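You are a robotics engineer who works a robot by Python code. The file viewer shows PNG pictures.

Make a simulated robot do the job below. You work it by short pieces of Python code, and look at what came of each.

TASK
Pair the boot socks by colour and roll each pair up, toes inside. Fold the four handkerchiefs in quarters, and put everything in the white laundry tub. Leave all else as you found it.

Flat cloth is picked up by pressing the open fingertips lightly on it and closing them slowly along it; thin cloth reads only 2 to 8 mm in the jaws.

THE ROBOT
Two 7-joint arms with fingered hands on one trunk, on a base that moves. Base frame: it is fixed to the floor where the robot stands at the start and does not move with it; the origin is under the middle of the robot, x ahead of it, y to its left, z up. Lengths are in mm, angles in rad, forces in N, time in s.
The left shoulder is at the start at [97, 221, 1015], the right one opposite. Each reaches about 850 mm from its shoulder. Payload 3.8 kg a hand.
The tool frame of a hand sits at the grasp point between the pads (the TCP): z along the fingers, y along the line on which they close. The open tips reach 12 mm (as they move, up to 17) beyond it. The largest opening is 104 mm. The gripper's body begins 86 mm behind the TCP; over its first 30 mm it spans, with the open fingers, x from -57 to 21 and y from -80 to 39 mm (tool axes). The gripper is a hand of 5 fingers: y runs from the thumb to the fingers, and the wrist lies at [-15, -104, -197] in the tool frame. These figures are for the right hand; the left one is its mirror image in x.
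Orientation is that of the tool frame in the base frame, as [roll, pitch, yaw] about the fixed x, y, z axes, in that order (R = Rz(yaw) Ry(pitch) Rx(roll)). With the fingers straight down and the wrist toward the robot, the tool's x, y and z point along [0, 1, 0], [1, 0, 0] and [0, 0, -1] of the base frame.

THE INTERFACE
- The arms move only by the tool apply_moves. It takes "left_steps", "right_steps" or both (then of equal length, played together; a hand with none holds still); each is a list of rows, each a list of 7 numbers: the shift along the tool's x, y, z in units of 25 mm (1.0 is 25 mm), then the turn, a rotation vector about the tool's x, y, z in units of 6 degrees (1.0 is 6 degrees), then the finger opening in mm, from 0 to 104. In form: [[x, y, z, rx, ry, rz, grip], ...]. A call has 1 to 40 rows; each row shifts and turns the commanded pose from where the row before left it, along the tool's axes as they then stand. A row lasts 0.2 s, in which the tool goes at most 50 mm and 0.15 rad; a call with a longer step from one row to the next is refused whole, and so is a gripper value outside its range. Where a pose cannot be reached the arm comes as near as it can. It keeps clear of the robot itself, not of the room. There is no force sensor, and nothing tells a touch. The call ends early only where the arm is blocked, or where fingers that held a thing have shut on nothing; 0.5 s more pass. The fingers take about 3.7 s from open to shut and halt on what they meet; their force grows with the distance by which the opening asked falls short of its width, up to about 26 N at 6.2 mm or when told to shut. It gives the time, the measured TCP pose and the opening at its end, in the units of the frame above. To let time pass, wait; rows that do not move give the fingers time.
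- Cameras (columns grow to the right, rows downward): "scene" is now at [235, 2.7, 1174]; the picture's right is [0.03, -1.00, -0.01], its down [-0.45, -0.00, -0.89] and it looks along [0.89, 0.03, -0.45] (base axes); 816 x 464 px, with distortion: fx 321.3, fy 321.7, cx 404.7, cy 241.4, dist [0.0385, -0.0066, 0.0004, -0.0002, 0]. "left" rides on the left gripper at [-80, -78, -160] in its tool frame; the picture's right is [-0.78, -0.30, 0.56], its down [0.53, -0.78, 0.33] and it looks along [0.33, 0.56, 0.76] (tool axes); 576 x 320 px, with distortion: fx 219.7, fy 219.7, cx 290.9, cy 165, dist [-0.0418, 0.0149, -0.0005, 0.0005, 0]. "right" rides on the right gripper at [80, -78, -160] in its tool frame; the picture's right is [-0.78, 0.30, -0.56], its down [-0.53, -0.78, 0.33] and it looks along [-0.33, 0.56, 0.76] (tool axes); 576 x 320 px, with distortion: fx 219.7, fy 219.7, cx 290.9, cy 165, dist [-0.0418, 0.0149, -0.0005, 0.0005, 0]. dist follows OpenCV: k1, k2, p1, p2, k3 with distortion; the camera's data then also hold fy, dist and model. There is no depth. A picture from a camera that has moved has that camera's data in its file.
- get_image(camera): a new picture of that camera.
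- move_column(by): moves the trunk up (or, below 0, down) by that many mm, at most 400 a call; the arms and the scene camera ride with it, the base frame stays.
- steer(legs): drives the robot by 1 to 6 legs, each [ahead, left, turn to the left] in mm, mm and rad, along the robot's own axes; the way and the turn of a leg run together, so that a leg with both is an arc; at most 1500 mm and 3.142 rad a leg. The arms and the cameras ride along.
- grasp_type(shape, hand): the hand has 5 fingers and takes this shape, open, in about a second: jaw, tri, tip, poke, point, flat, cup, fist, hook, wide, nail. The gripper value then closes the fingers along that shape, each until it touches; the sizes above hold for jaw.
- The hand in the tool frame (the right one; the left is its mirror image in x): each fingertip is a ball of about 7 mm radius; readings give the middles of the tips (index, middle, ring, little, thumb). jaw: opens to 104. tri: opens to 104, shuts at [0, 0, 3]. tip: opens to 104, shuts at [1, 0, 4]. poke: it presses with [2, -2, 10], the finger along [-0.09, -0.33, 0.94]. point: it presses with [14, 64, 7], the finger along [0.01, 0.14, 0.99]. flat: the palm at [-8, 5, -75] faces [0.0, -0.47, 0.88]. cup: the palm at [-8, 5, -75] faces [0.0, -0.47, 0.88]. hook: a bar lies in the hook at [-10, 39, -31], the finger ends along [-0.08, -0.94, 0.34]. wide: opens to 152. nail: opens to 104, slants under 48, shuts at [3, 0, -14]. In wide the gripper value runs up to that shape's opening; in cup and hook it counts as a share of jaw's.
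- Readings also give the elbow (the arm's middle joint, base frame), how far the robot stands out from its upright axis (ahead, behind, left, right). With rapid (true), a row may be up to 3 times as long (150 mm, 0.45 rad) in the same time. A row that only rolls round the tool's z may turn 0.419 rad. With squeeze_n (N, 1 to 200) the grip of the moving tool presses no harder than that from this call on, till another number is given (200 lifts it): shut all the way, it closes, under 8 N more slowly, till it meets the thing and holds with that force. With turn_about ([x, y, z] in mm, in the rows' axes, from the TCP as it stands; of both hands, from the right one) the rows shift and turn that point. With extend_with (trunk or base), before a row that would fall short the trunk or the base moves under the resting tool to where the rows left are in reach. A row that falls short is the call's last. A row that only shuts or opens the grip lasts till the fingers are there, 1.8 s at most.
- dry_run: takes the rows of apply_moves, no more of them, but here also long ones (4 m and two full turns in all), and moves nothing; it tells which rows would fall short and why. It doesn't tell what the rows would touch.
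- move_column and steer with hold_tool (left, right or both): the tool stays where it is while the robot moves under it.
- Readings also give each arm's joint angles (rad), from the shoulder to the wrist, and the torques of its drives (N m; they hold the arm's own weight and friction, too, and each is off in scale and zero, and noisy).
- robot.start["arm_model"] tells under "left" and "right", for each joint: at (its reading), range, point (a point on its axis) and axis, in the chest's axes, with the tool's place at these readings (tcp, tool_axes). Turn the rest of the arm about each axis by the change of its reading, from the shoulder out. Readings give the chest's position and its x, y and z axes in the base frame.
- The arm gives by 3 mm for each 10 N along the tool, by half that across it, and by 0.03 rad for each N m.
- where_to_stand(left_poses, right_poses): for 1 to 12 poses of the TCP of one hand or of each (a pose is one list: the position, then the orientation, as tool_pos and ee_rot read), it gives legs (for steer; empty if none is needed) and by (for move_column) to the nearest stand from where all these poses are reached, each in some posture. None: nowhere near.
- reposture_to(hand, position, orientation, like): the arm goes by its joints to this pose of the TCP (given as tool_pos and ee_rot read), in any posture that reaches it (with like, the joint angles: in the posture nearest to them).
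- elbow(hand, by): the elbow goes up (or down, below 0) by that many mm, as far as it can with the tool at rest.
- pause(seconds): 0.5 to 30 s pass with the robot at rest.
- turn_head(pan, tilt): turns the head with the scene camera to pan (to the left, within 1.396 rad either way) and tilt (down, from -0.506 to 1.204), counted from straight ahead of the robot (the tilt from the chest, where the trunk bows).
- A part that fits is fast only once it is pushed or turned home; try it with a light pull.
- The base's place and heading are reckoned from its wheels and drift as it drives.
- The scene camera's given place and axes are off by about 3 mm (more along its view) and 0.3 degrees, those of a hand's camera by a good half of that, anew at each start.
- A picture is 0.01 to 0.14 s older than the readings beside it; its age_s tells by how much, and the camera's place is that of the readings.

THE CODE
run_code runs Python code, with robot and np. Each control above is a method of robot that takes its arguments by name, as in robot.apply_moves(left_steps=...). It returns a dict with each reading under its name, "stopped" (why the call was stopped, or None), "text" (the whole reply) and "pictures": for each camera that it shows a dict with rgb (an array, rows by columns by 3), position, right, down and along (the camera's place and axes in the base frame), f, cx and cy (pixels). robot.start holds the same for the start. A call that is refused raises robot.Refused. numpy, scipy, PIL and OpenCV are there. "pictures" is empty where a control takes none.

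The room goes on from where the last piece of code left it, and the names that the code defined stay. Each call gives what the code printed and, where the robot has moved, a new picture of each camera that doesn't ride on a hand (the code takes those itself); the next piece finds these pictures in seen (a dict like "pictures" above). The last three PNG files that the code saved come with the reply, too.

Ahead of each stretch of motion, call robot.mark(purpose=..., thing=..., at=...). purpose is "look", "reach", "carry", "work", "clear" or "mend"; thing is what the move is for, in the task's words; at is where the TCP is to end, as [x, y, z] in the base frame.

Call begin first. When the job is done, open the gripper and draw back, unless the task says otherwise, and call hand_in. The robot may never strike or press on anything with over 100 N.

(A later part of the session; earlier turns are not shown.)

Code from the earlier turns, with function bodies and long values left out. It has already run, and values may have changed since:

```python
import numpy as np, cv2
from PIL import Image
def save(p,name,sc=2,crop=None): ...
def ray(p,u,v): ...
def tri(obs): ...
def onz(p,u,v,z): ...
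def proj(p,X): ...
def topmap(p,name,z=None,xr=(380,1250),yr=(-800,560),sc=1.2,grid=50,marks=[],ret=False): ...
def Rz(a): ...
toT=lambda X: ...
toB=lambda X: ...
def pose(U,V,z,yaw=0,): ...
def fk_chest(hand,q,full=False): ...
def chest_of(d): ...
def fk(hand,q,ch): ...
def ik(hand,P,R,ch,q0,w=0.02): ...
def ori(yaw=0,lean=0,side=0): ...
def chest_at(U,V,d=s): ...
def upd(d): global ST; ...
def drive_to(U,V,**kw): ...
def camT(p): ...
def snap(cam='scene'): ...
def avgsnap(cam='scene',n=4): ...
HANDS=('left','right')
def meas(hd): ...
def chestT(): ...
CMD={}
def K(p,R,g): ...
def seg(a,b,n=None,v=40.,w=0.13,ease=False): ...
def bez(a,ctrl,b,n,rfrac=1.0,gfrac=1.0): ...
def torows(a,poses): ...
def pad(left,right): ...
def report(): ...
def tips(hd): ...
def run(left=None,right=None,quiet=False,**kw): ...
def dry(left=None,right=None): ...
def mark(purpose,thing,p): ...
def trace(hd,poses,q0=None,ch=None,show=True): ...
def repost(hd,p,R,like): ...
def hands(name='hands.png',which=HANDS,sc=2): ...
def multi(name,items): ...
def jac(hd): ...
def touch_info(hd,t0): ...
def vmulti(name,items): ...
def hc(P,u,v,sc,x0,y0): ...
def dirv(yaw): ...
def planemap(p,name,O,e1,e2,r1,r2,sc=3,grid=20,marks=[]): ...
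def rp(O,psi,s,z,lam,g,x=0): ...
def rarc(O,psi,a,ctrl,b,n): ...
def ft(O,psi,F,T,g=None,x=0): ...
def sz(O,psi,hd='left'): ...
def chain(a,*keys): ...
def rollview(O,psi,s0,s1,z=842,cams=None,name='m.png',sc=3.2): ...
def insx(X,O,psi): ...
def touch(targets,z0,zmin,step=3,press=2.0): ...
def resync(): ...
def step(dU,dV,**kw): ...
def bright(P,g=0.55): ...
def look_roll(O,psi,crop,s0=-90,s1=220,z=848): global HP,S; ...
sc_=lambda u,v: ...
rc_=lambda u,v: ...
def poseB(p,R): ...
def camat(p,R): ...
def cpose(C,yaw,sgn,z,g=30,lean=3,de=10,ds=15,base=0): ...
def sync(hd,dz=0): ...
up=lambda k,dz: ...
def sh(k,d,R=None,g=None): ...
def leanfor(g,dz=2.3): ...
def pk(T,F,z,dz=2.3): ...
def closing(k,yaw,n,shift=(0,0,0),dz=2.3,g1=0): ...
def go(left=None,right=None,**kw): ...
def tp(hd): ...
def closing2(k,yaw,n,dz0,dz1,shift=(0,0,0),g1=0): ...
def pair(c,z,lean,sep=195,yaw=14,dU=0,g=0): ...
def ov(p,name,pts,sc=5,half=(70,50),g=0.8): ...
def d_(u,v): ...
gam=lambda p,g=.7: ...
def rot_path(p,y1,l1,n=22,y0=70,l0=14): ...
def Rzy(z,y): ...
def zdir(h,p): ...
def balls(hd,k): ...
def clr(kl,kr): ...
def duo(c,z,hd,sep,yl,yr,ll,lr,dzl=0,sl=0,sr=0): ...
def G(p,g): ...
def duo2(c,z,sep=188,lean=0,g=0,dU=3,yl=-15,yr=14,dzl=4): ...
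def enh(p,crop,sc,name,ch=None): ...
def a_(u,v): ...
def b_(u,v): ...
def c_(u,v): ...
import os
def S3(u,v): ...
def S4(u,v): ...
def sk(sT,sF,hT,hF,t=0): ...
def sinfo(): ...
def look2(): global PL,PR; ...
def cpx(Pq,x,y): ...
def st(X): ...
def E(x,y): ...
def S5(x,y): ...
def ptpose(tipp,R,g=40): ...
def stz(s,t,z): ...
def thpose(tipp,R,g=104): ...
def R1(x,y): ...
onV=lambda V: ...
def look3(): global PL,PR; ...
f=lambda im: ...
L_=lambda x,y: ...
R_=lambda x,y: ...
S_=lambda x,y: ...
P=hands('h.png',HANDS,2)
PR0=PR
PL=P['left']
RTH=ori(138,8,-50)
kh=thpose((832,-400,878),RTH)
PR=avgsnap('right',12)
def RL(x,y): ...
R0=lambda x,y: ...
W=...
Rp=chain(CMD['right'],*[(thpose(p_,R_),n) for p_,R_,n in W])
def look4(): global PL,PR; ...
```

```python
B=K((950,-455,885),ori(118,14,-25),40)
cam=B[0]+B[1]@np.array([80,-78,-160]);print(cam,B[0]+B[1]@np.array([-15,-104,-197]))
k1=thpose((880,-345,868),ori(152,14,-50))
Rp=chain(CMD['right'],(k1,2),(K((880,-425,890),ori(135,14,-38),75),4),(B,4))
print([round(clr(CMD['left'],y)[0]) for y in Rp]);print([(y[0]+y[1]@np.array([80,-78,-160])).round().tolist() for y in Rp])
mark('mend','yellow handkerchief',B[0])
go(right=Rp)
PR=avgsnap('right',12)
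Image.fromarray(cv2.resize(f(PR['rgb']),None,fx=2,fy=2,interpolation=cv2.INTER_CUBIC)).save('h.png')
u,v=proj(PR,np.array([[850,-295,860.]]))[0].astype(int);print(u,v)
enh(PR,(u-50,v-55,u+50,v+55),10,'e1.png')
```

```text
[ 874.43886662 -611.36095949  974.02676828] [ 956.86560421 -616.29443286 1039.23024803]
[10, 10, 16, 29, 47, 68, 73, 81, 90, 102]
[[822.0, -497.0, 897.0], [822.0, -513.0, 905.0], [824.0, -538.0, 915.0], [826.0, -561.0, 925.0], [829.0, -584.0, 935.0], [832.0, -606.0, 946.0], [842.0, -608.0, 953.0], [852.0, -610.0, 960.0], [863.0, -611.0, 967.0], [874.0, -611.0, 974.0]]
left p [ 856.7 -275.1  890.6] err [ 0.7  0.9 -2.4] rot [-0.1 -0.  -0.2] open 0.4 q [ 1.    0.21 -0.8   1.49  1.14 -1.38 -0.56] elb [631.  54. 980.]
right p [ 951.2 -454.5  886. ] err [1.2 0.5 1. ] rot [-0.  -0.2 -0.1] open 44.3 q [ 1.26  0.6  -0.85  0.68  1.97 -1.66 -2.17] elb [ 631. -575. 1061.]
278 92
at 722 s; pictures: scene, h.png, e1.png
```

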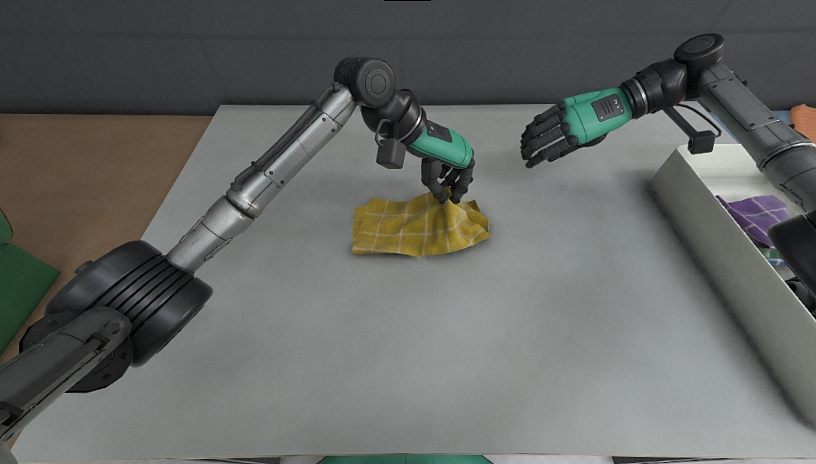

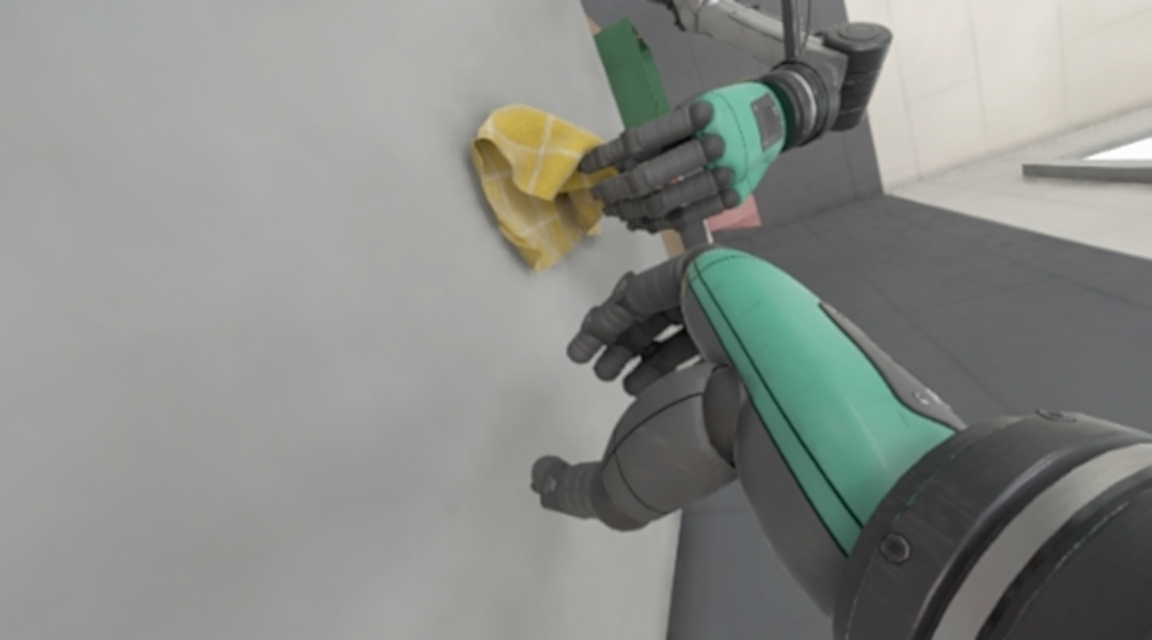

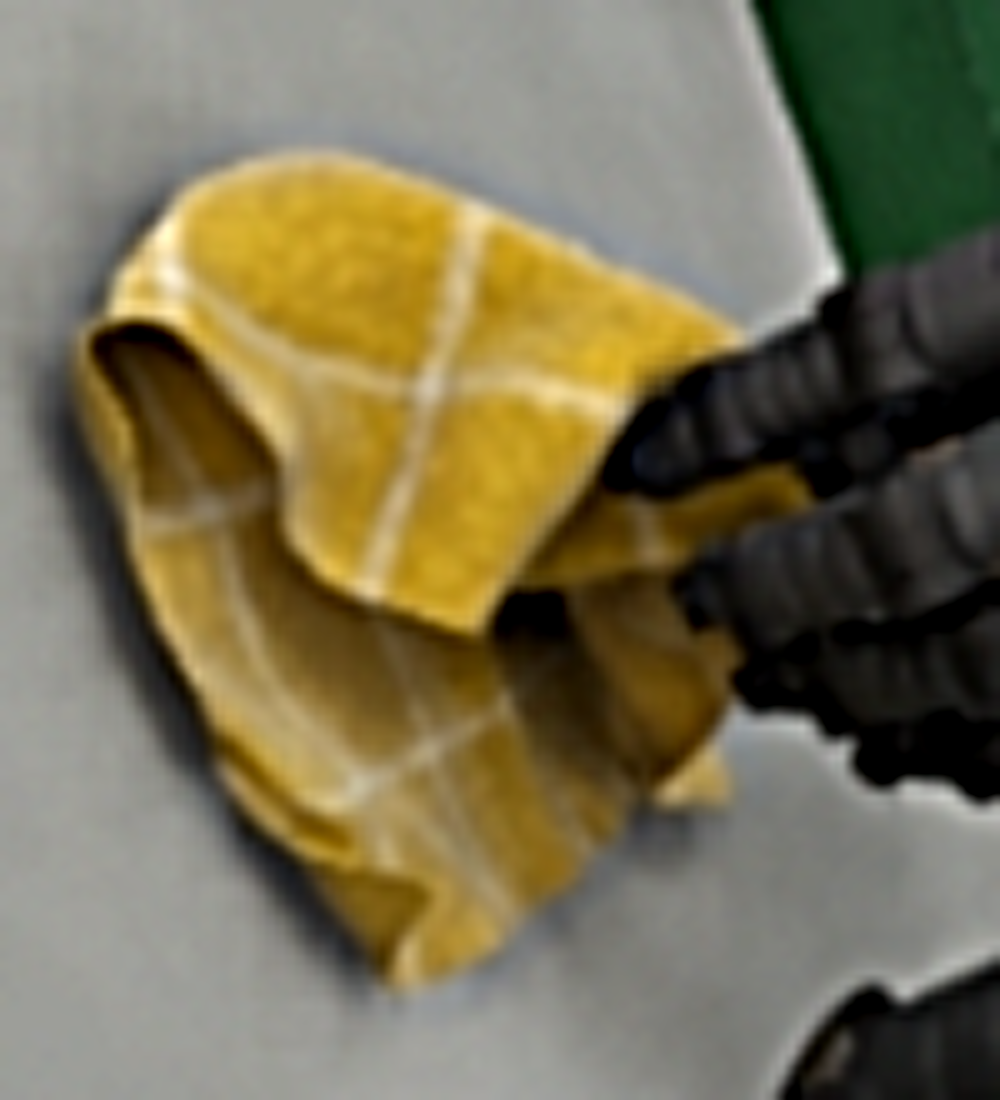

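```python
a=CMD['left']
ks=[(K((828,-266,930),ori(-78,2,0),0),3),(K((778,-258,942),ori(-72,2,0),0),3),(K((722,-252,918),ori(-66,0,0),0),4),(K((684,-250,878),ori(-62,0,0),0),4)]
Lp=chain(a,*ks)
B=K((880,-400,930),ori(40,0),50)
Rp=chain(CMD['right'],(B,len(Lp)))
print(len(Lp),len(Rp),[round(clr(x,y)[0]) for x,y in zip(Lp,Rp)])
mark('mend','yellow handkerchief',Lp[-1][0])
go(left=Lp,right=Rp)
P=hands('h.png',HANDS,2)
S=avgsnap('scene',6);save(S,'s.png',4,(300,150,530,340))
```

```text
14 14 [104, 107, 110, 116, 123, 132, 136, 142, 148, 152, 148, 144, 141, 141]
left p [ 684.5 -249.6  875.9] err [ 0.5  0.4 -2.1] rot [-0.2 -0.3 -0.1] open 0.4 q [ 0.66  0.48 -0.92  2.3   0.7  -1.46  0.18] elb [548. 128. 926.]
right p [ 880.5 -400.1  930.8] err [ 0.5 -0.1  0.8] rot [-0.2 -0.2 -0.1] open 49.0 q [ 1.21  1.06 -1.03  1.86  1.35 -1.08  0.02] elb [ 546. -670. 1085.]
at 725 s; pictures: scene, h.png, s.png
```

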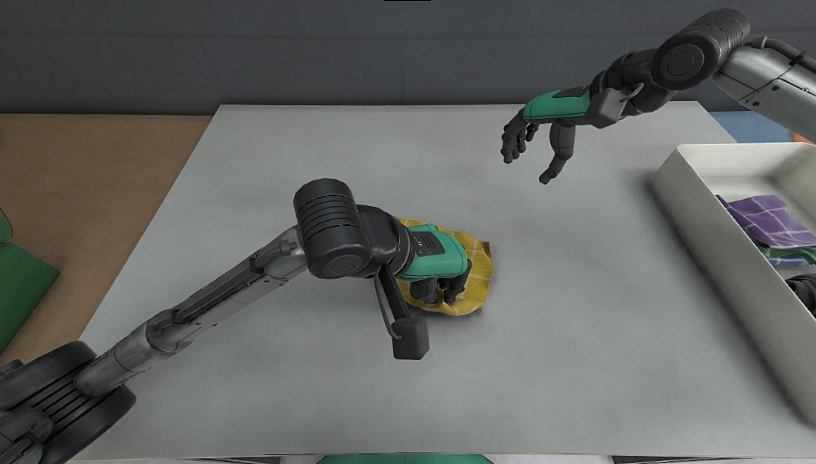

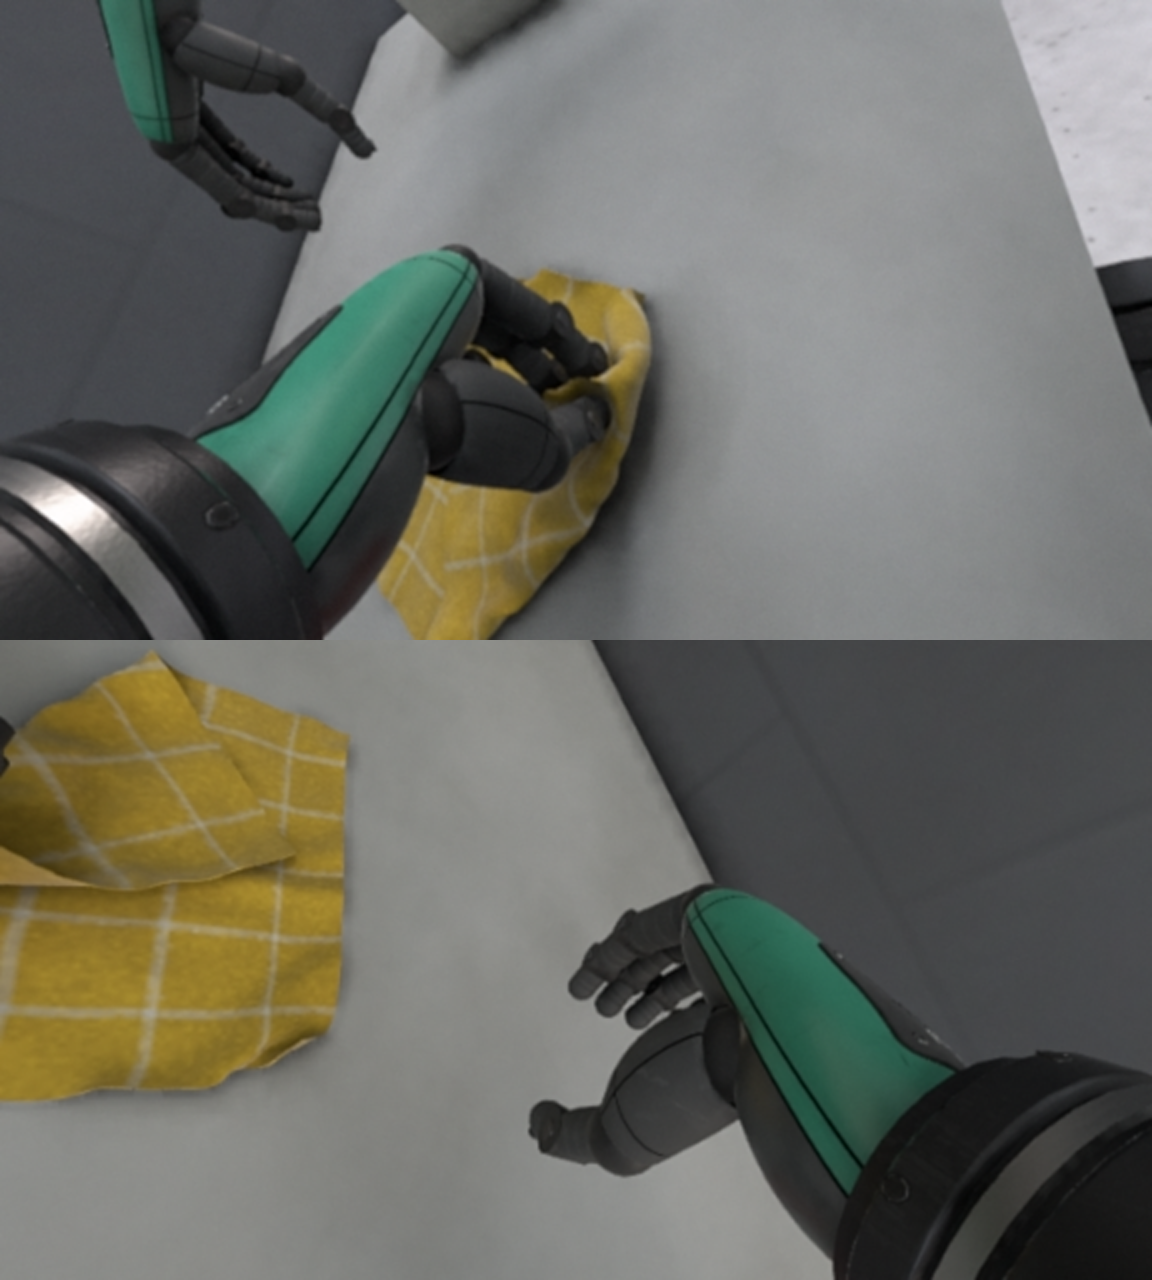

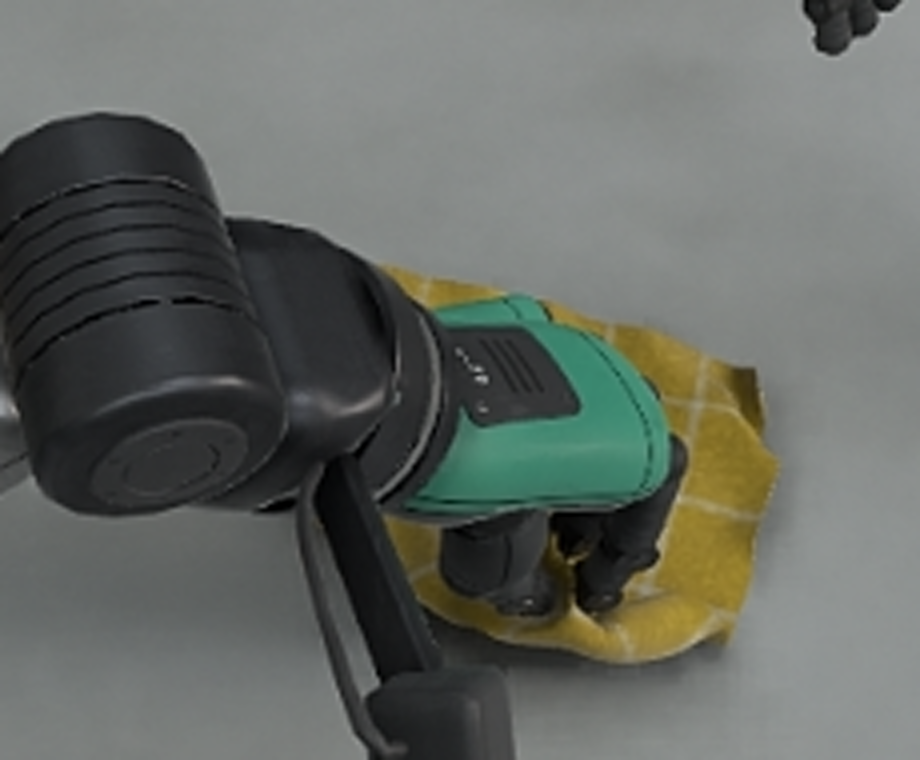

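```python
PR=avgsnap('right',8)
topmap(PR,'t.png',z=828,xr=(640,920),yr=(-380,-80),sc=3.5,grid=20)
topmap(S,'t2.png',z=830,xr=(640,920),yr=(-380,-80),sc=3,grid=20)
```

```text
at 725 s; pictures: t.png, t2.png
```

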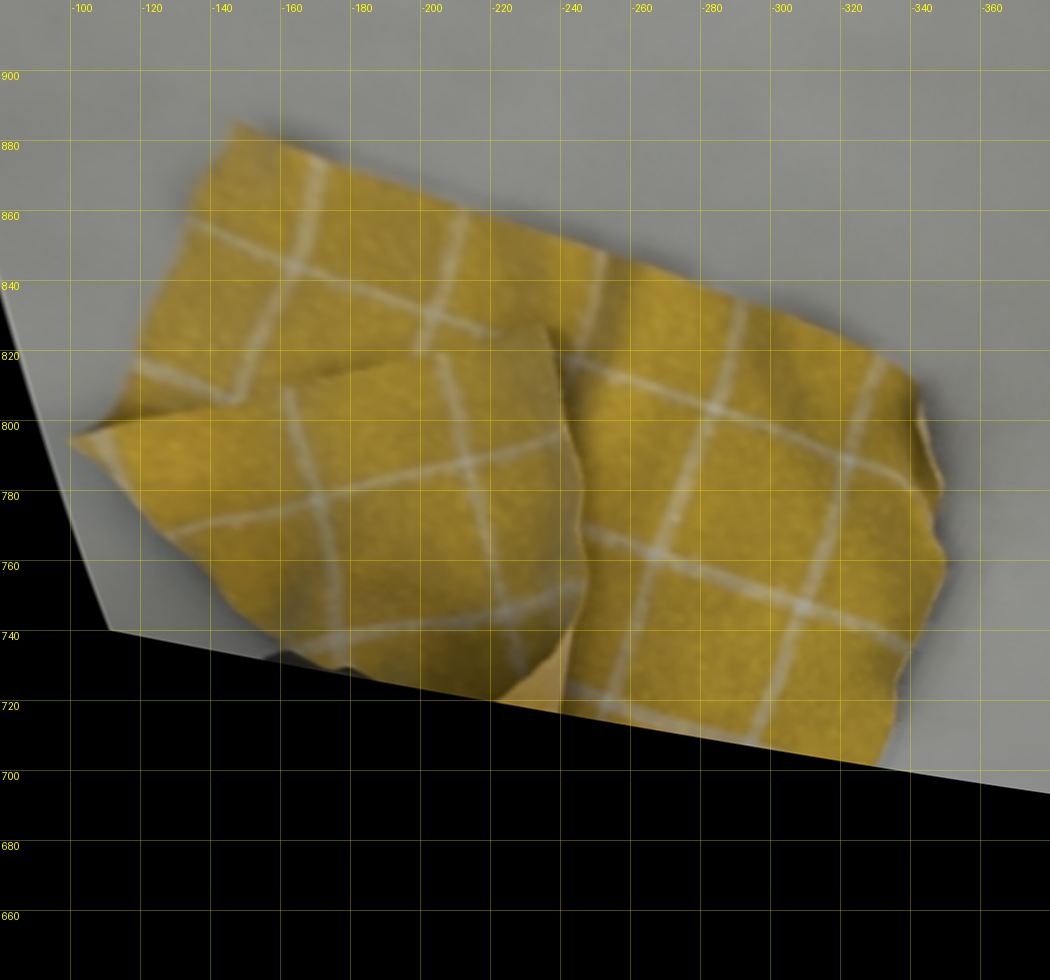

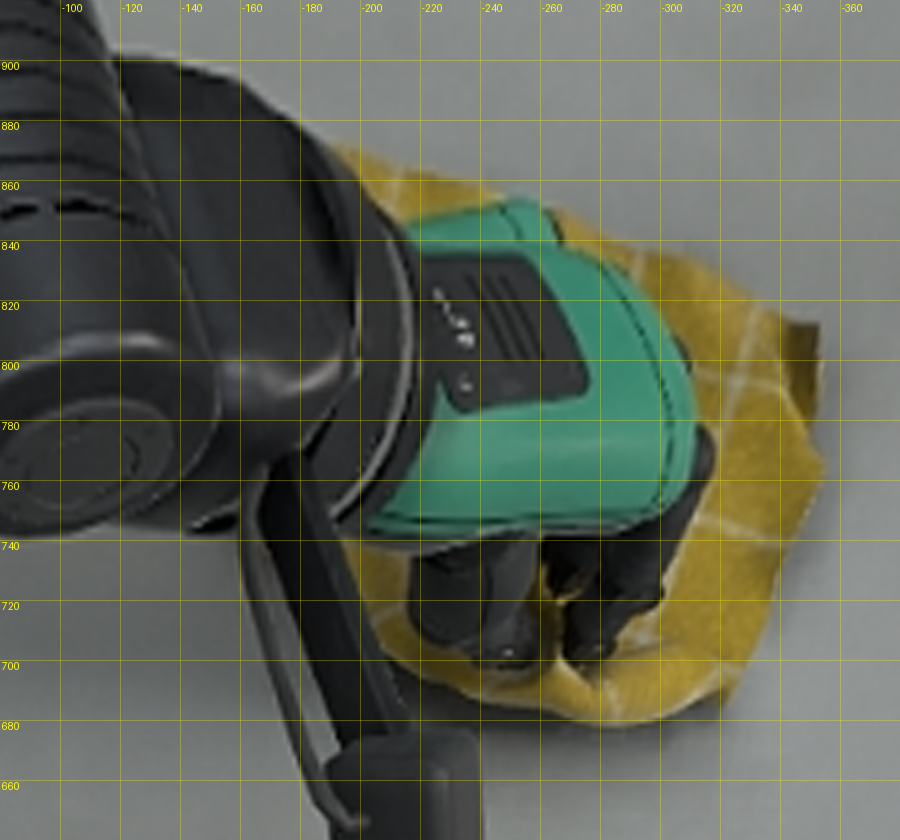

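```python
a=CMD['left']
yl,yr=-36,-3
gl=K((842,-156,838.5),ori(yl,leanfor(45,.5)),45);gr=K((779,-328,833.3),ori(yr,leanfor(45,-.6)),45)
print(clr(gl,gr))
r1=K((680,-248,868),a[1],30)
Lp=chain(a,(r1,6),(K((690,-240,900),a[1],40),2))+bez(K((690,-240,900),a[1],40),[(760,-190,930)],up(gl,42),7)
gr0=sh(gr,(7,19,48))
Rp=[CMD['right']]*7+chain(CMD['right'],(gr0,8))
print(len(Lp),len(Rp),[round(clr(x,y)[0]) for x,y in zip(Lp,Rp)])
gr0=sh(gr,(0,0,48));Rp=[CMD['right']]*7+chain(CMD['right'],(gr0,8))
print([round(clr(x,y)[0]) for x,y in zip(Lp,Rp)])
```

```text
(np.float64(10.08138649600096), 0, 0)
15 15 [143, 144, 146, 147, 149, 150, 142, 112, 92, 78, 71, 54, 27, 4, -10]
[143, 144, 146, 147, 149, 150, 142, 113, 96, 84, 80, 62, 39, 20, 10]
at 725 s; pictures: none, as the robot has not moved
```

```python
gr0=K(gr[0]+np.array([9,14,46]),ori(8,0),45);Rp=[CMD['right']]*7+chain(CMD['right'],(gr0,8))
print([round(clr(x,y)[0]) for x,y in zip(Lp,Rp)])
mark('mend','yellow handkerchief',gl[0])
go(left=Lp,right=Rp)
P=hands('h.png',HANDS,2)
topmap(P['left'],'tl.png',z=831,xr=(640,920),yr=(-390,-90),sc=2.9,grid=20,marks=[gl[0]+dirv(yl)*30,gl[0]-dirv(yl)*30])
topmap(P['right'],'tr.png',z=828,xr=(640,920),yr=(-390,-90),sc=2.9,grid=20,marks=[gr[0]+dirv(yr)*30,gr[0]-dirv(yr)*30])
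Image.fromarray(np.hstack([np.array(Image.open('tl.png')),np.array(Image.open('tr.png'))])).save('t.png')
os.remove('tl.png');os.remove('tr.png')
```

```text
[143, 144, 146, 147, 149, 150, 142, 114, 97, 86, 82, 64, 41, 23, 14]
left p [ 843.1 -155.2  878.6] err [ 1.1  0.8 -1.9] rot [-0.  -0.  -0.3] open 43.6 q [ 0.73  0.53 -0.69  1.99  0.69 -1.39  0.25] elb [563. 146. 948.]
right p [ 788.7 -313.9  880.4] err [0.7 0.1 1.1] rot [ 0.2 -0.3  0.2] open 45.4 q [ 1.08  0.93 -1.19  2.29  0.62 -1.41  1.12] elb [ 558. -646. 1045.]
at 729 s; pictures: scene, h.png, t.png
```

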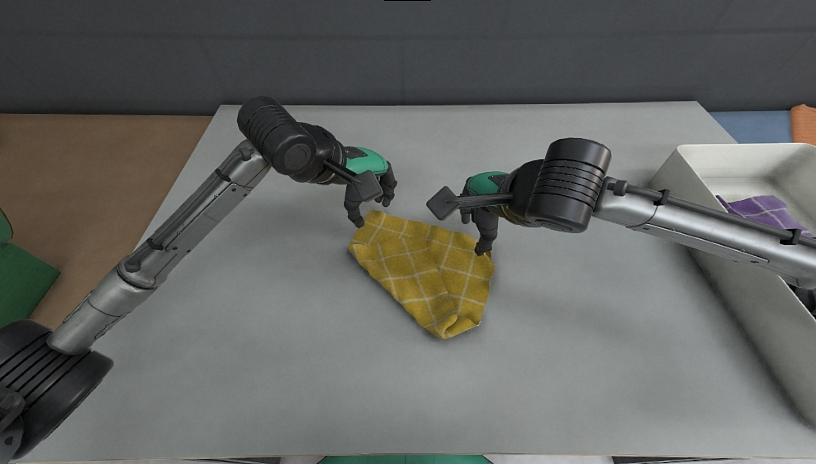

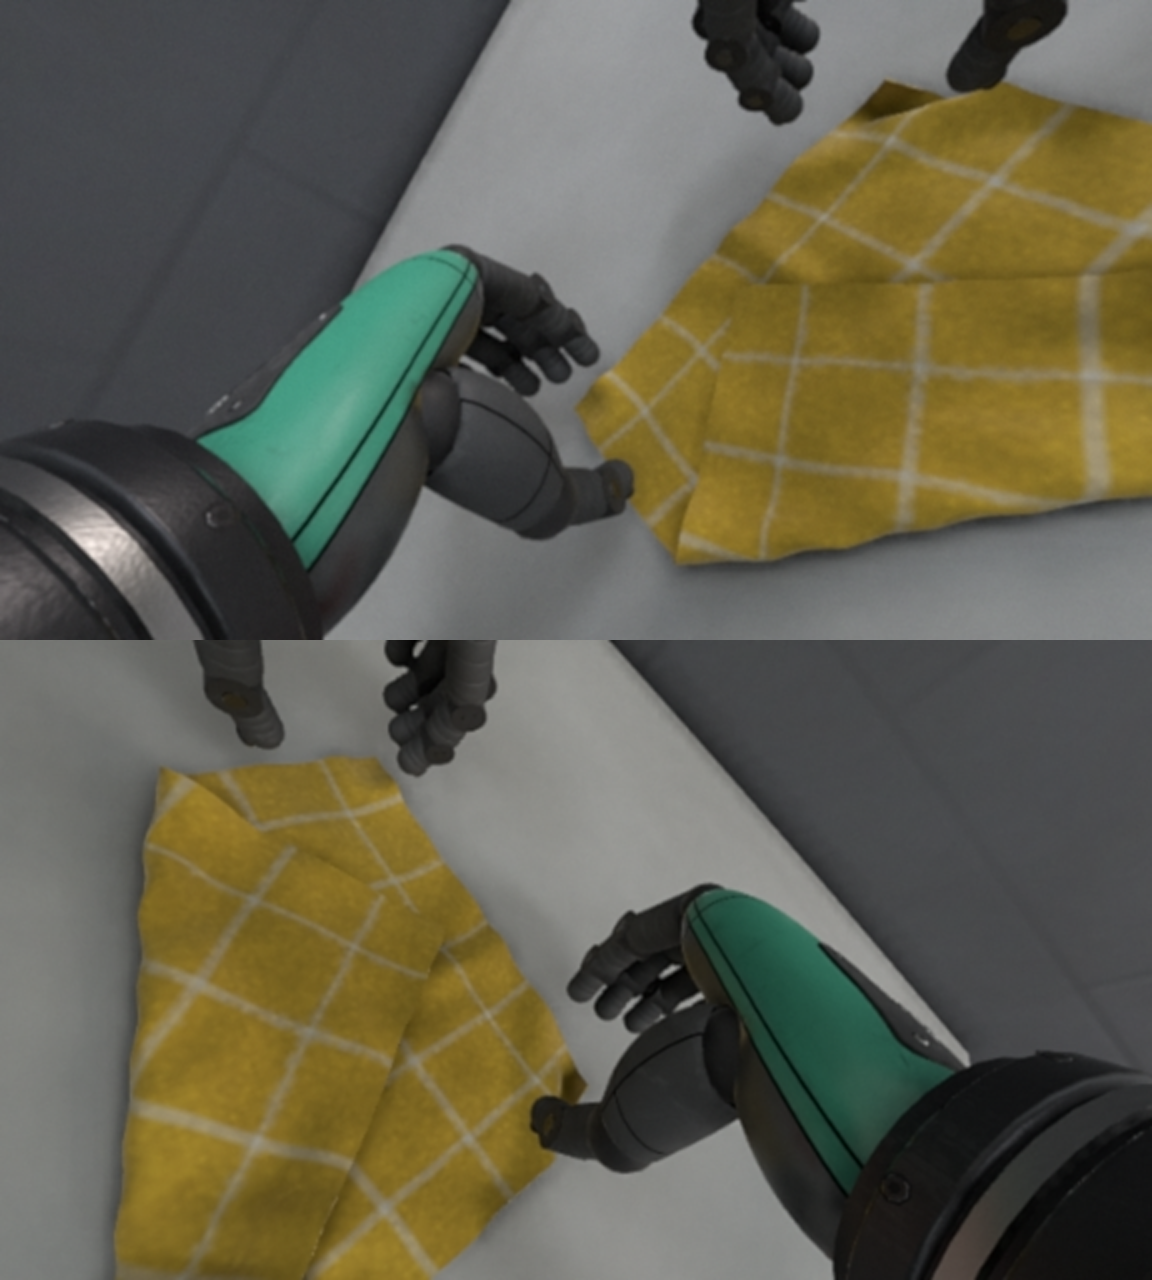

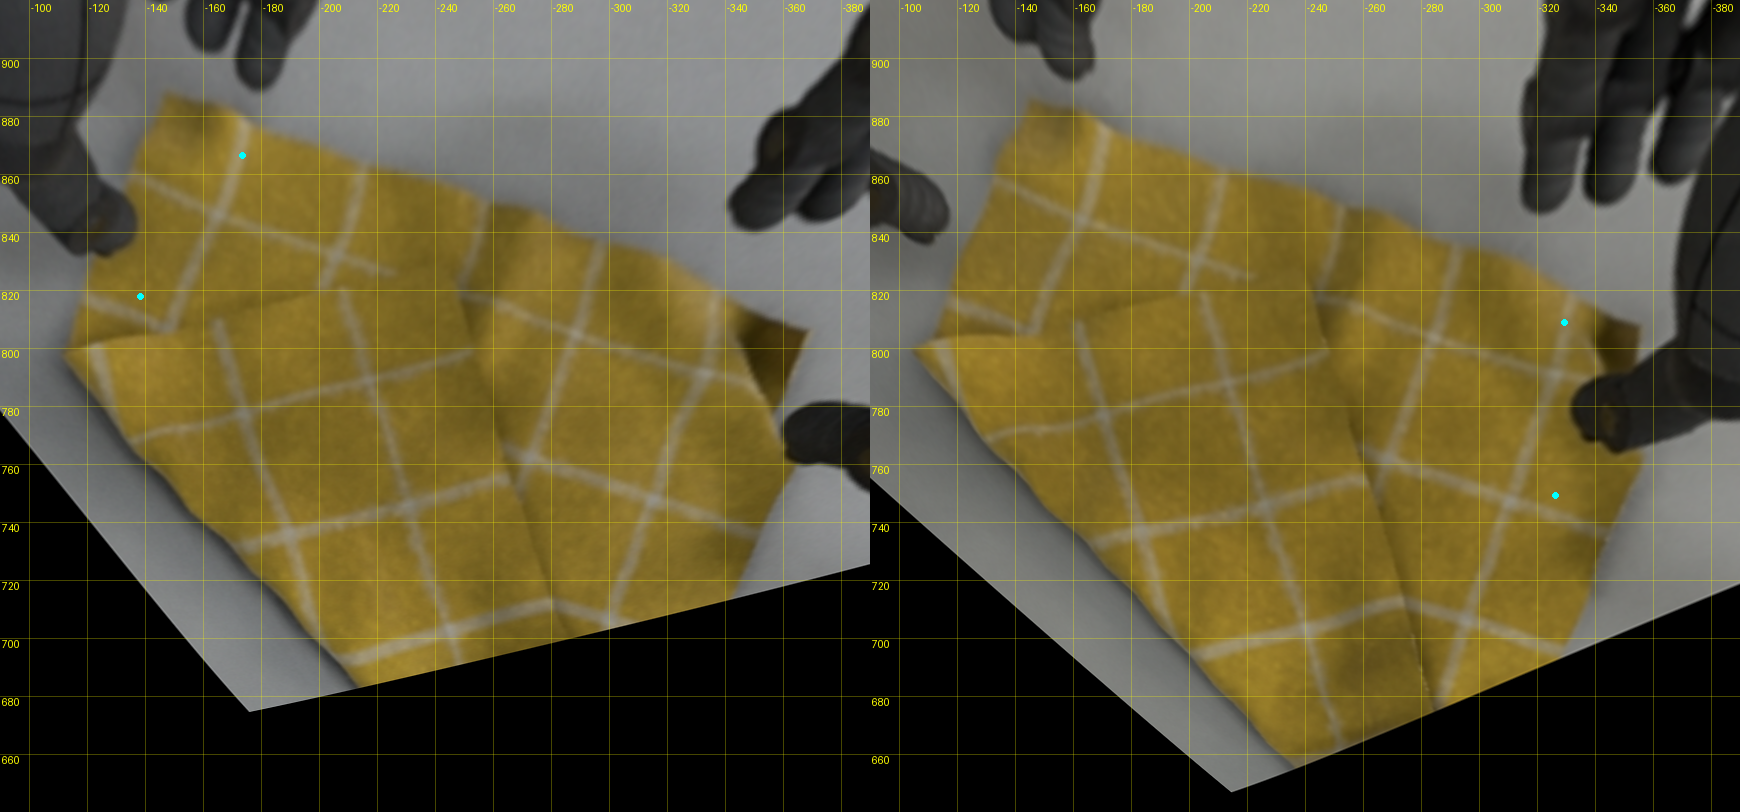

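```python
S=avgsnap('scene',12)
enh(S,(405,275,505,350),12,'e1.png')
topmap(S,'t2.png',z=830,xr=(600,920),yr=(-380,-80),sc=3,grid=20)
```

```text
at 729 s; pictures: e1.png, t2.png
```

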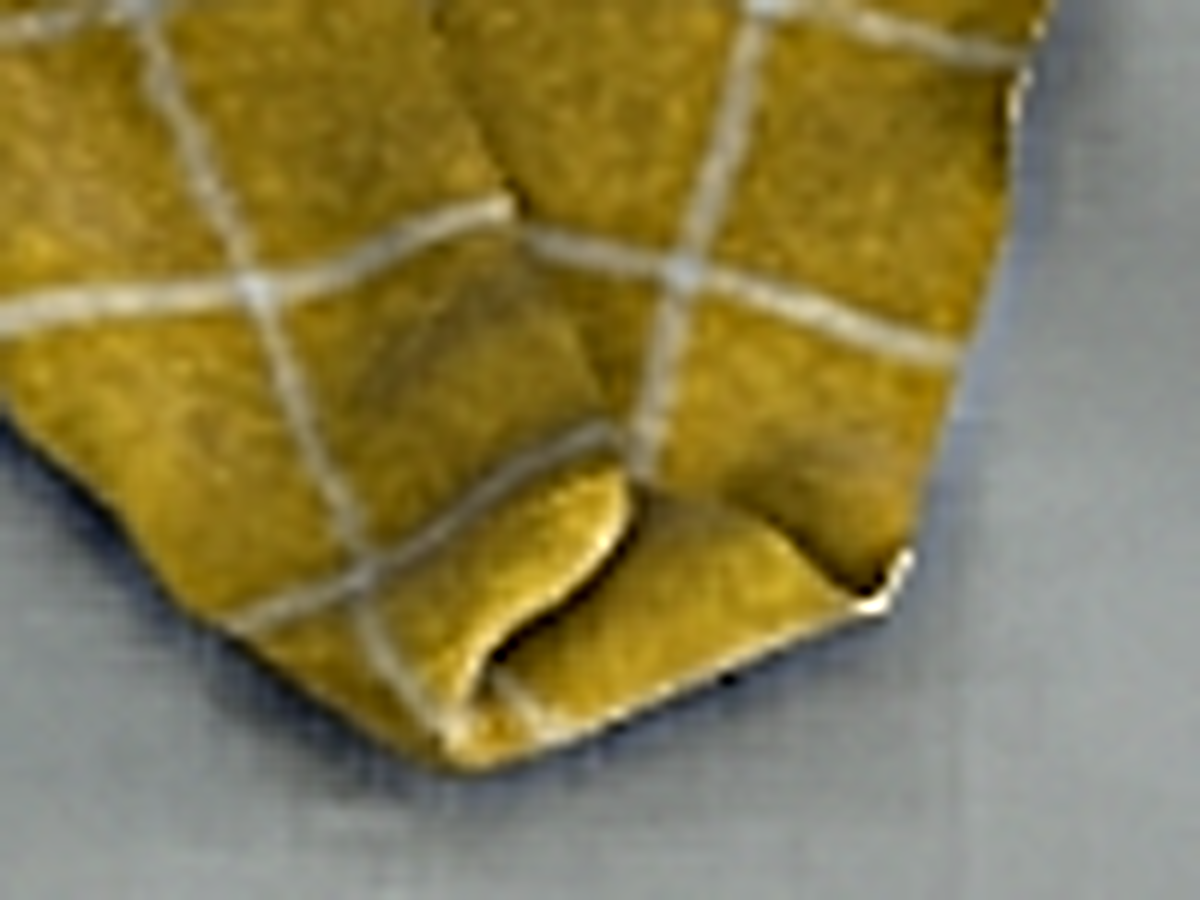

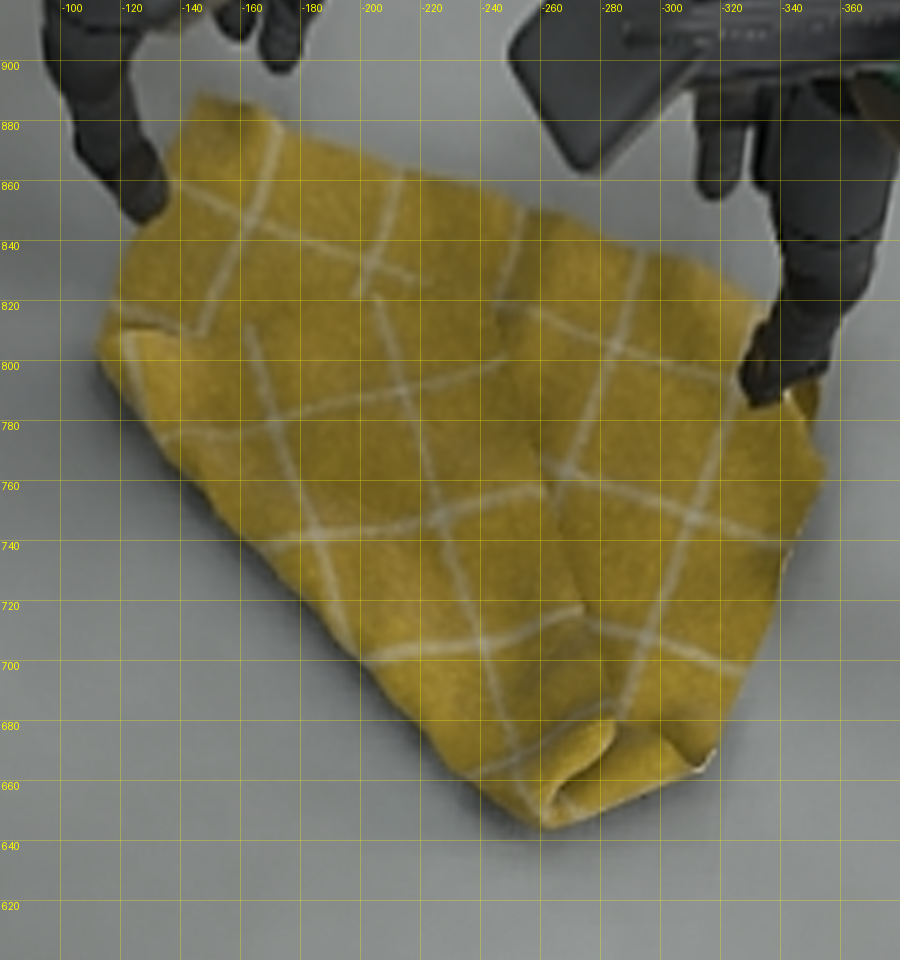

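```python
s0=K((770,-308,839.5),ori(5,leanfor(45,-2)),45);s1=K((771,-338,838),ori(0,leanfor(45,-2)),45);s2=K((772,-338,835.5),ori(0,leanfor(45,-2)),45)
Lp=chain(CMD['left'],(up(gl,8),3),(gl,2))
Rp=chain(CMD['right'],(up(s0,8),4),(s0,2),(s1,5),(s2,1),(up(s1,1),1),(up(gr,5.5),2),(gr,2))
Lp+=[gl]*(len(Rp)-len(Lp))
print([round(clr(x,y)[0]) for x,y in zip(Lp,Rp)])
mark('mend','yellow handkerchief',gr[0])
go(left=Lp,right=Rp)
P=hands('h.png',HANDS,2)
```

```text
[13, 11, 11, 9, 9, 9, 12, 15, 19, 22, 26, 26, 26, 18, 10, 10, 10]
left p [ 842.9 -155.6  842.7] err [0.9 0.4 4.2] rot [ 0.2 -0.3 -0.4] open 43.6 q [ 0.67  0.54 -0.72  1.94  0.64 -1.3   0.23] elb [550. 147. 940.]
right p [ 779.8 -328.3  838.5] err [ 0.8 -0.3  5.2] rot [-0.  -0.6 -0.1] open 45.4 q [ 0.99  0.91 -1.25  2.26  0.46 -1.47  1.32] elb [ 550. -642. 1028.]
at 733 s; pictures: scene, h.png
```

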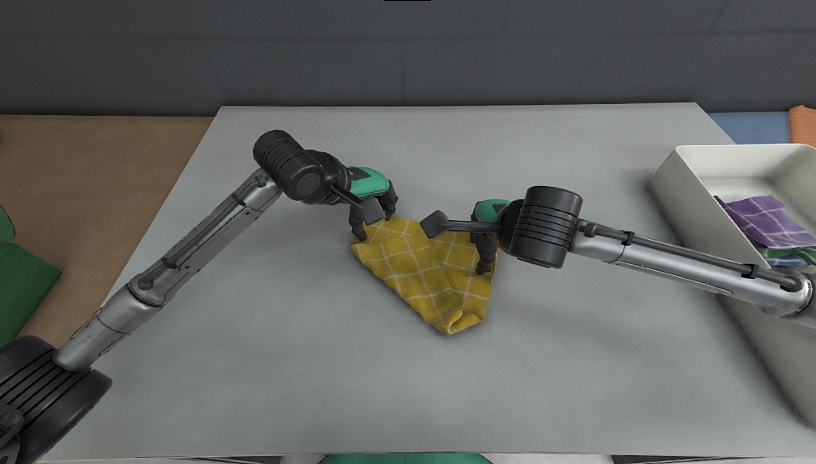

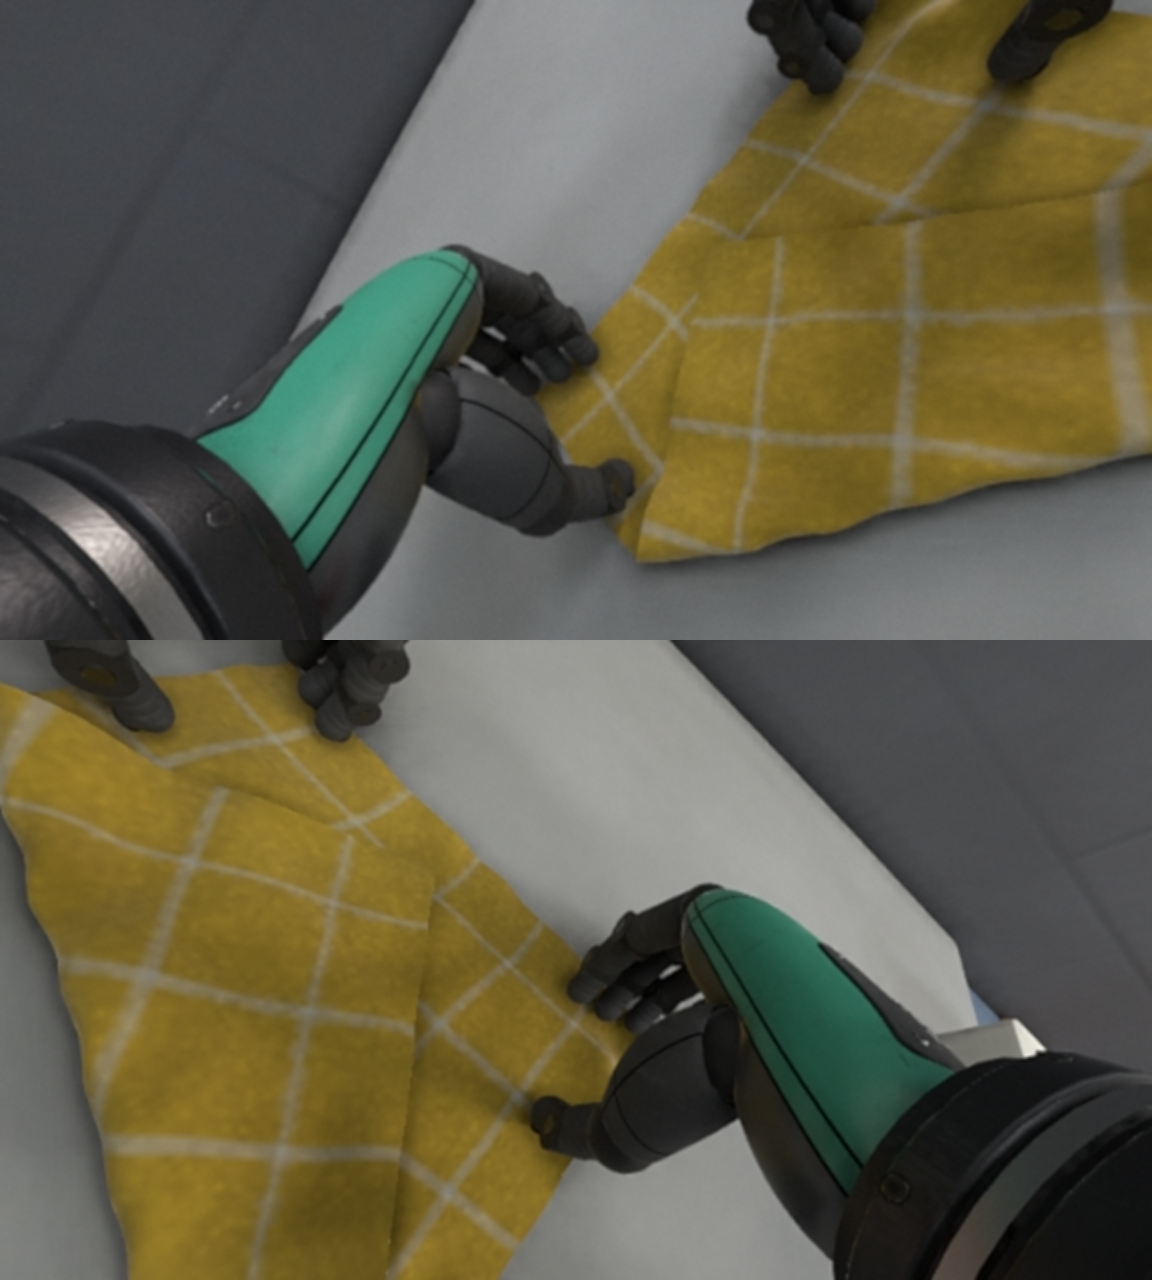

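```python
Rc=closing2(gr,yr,7,-.6,0,g1=17);Lc=closing2(gl,yl,7,.5,.9,g1=17)
mark('reach','yellow handkerchief',gr[0])
go(left=Lc,right=Rc)
P=hands('h.png',HANDS,2)
```

```text
left p [ 842.2 -156.1  841.5] err [ 0.2 -0.1  3. ] rot [-0.4 -0.5 -0.2] open 14.8 q [ 0.65  0.55 -0.71  1.96  0.63 -1.27  0.24] elb [545. 150. 938.]
right p [ 780.2 -327.6  836.7] err [1.2 0.4 3.4] rot [-0.  -0.3 -0.1] open 16.6 q [ 0.99  0.91 -1.25  2.26  0.45 -1.47  1.33] elb [ 550. -642. 1027.]
at 735 s; pictures: scene, h.png
```

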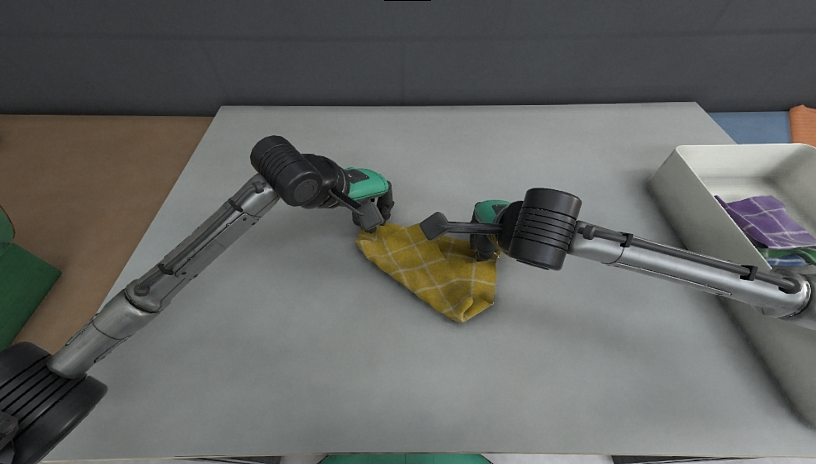

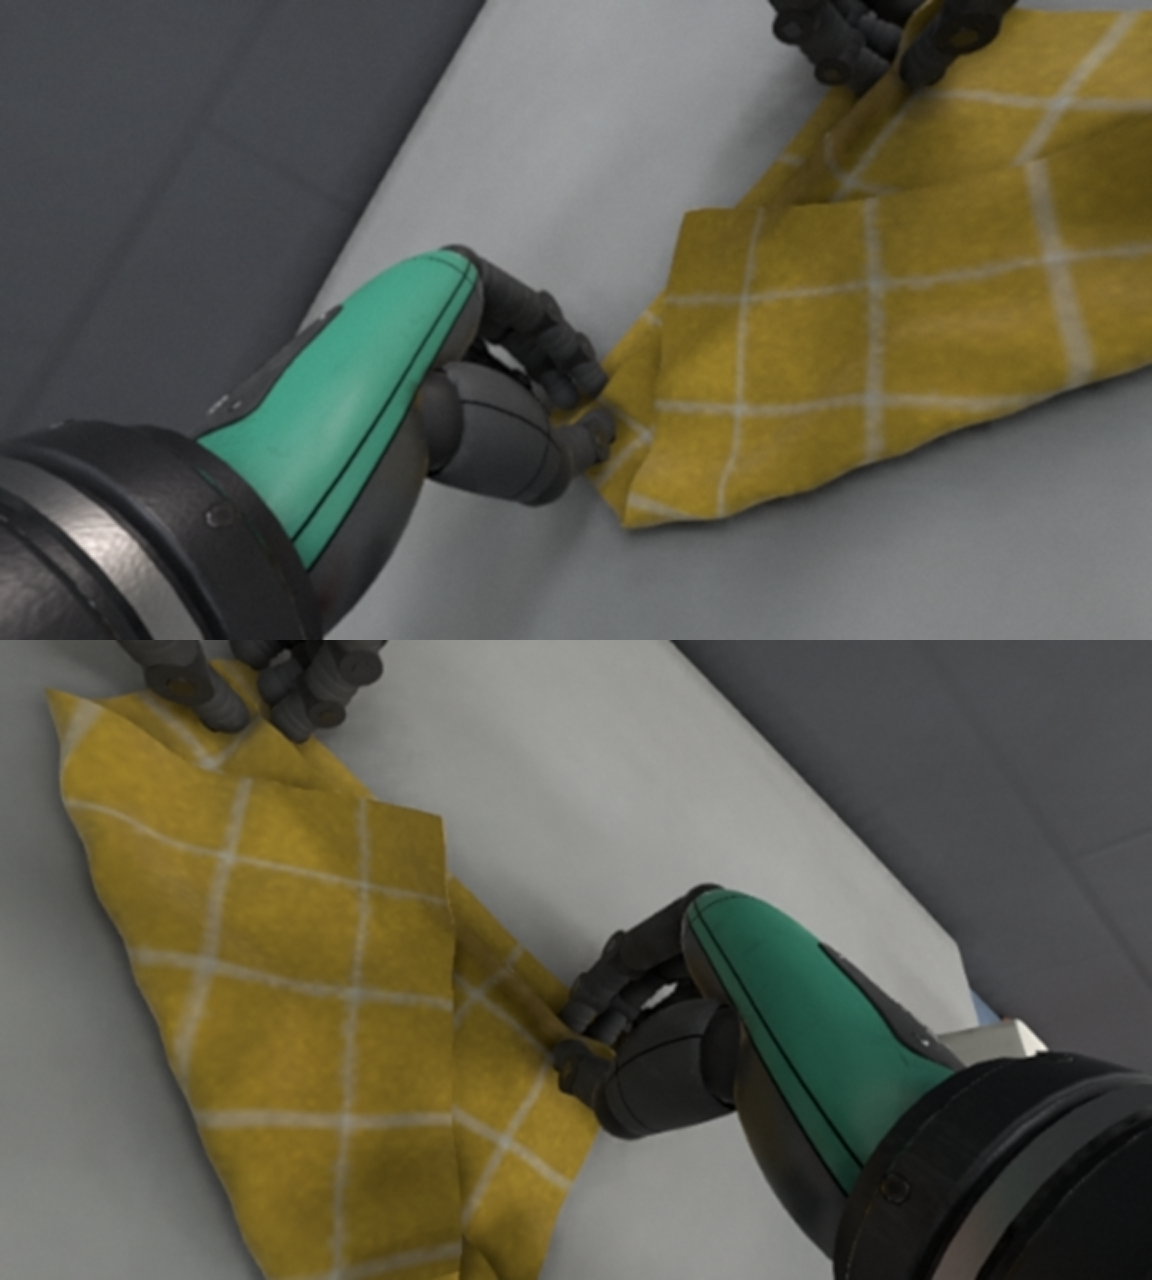

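```python
Rc=closing2(CMD['right'],yr,4,0,.3,g1=0);Lc=closing2(CMD['left'],yl,4,.9,1.2,g1=0)
go(left=Lc+[Lc[-1]]*3,right=Rc+[Rc[-1]]*3)
a,b=CMD['left'],CMD['right']
A1,B1=duo((790,-238),930,76,186,-28,2,0,0,4)
A,B=duo((780,-215),1085,90,190,-16,14,-5,-5,4)
Lp=chain(a,(up(a,12),2),(A1,5),(A,7));Rp=chain(b,(up(b,12),2),(B1,5),(B,7))
print([round(clr(x,y)[0]) for x,y in zip(Lp,Rp)])
mark('work','yellow handkerchief',A[0])
go(left=Lp,right=Rp)
P=hands('h.png',HANDS,2)
S=avgsnap('scene',5);save(S,'s.png',3,(260,0,560,280))
```

```text
left p [ 842.6 -155.7  841.4] err [0.6 0.3 2.9] rot [-0.4 -0.7 -0.2] open 5.8 q [ 0.62  0.56 -0.7   1.98  0.62 -1.23  0.24] elb [538. 153. 936.]
right p [ 779.6 -327.2  837.5] err [0.6 0.8 4.2] rot [-0.1 -0.6 -0.1] open 5.0 q [ 0.98  0.91 -1.26  2.27  0.42 -1.47  1.34] elb [ 550. -642. 1027.]
[14, 14, 12, 11, 10, 9, 8, 7, 6, 5, 5, 4, 4, 4]
left p [ 778.3 -121.9 1087.4] err [-1.7 -1.9 -1.6] rot [-0.2 -0.3 -0.5] open 2.9 q [ 1.32  0.59 -0.69  2.16  1.08 -1.98  0.86] elb [ 640.  159. 1076.]
right p [ 778.3 -306.6 1085.8] err [-1.7  3.4  0.8] rot [ 0.1 -0.2  0.4] open 1.4 q [ 1.52  0.78 -0.91  2.17  1.25 -1.79  0.95] elb [ 617. -616. 1127.]
at 741 s; pictures: scene, h.png, s.png
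```

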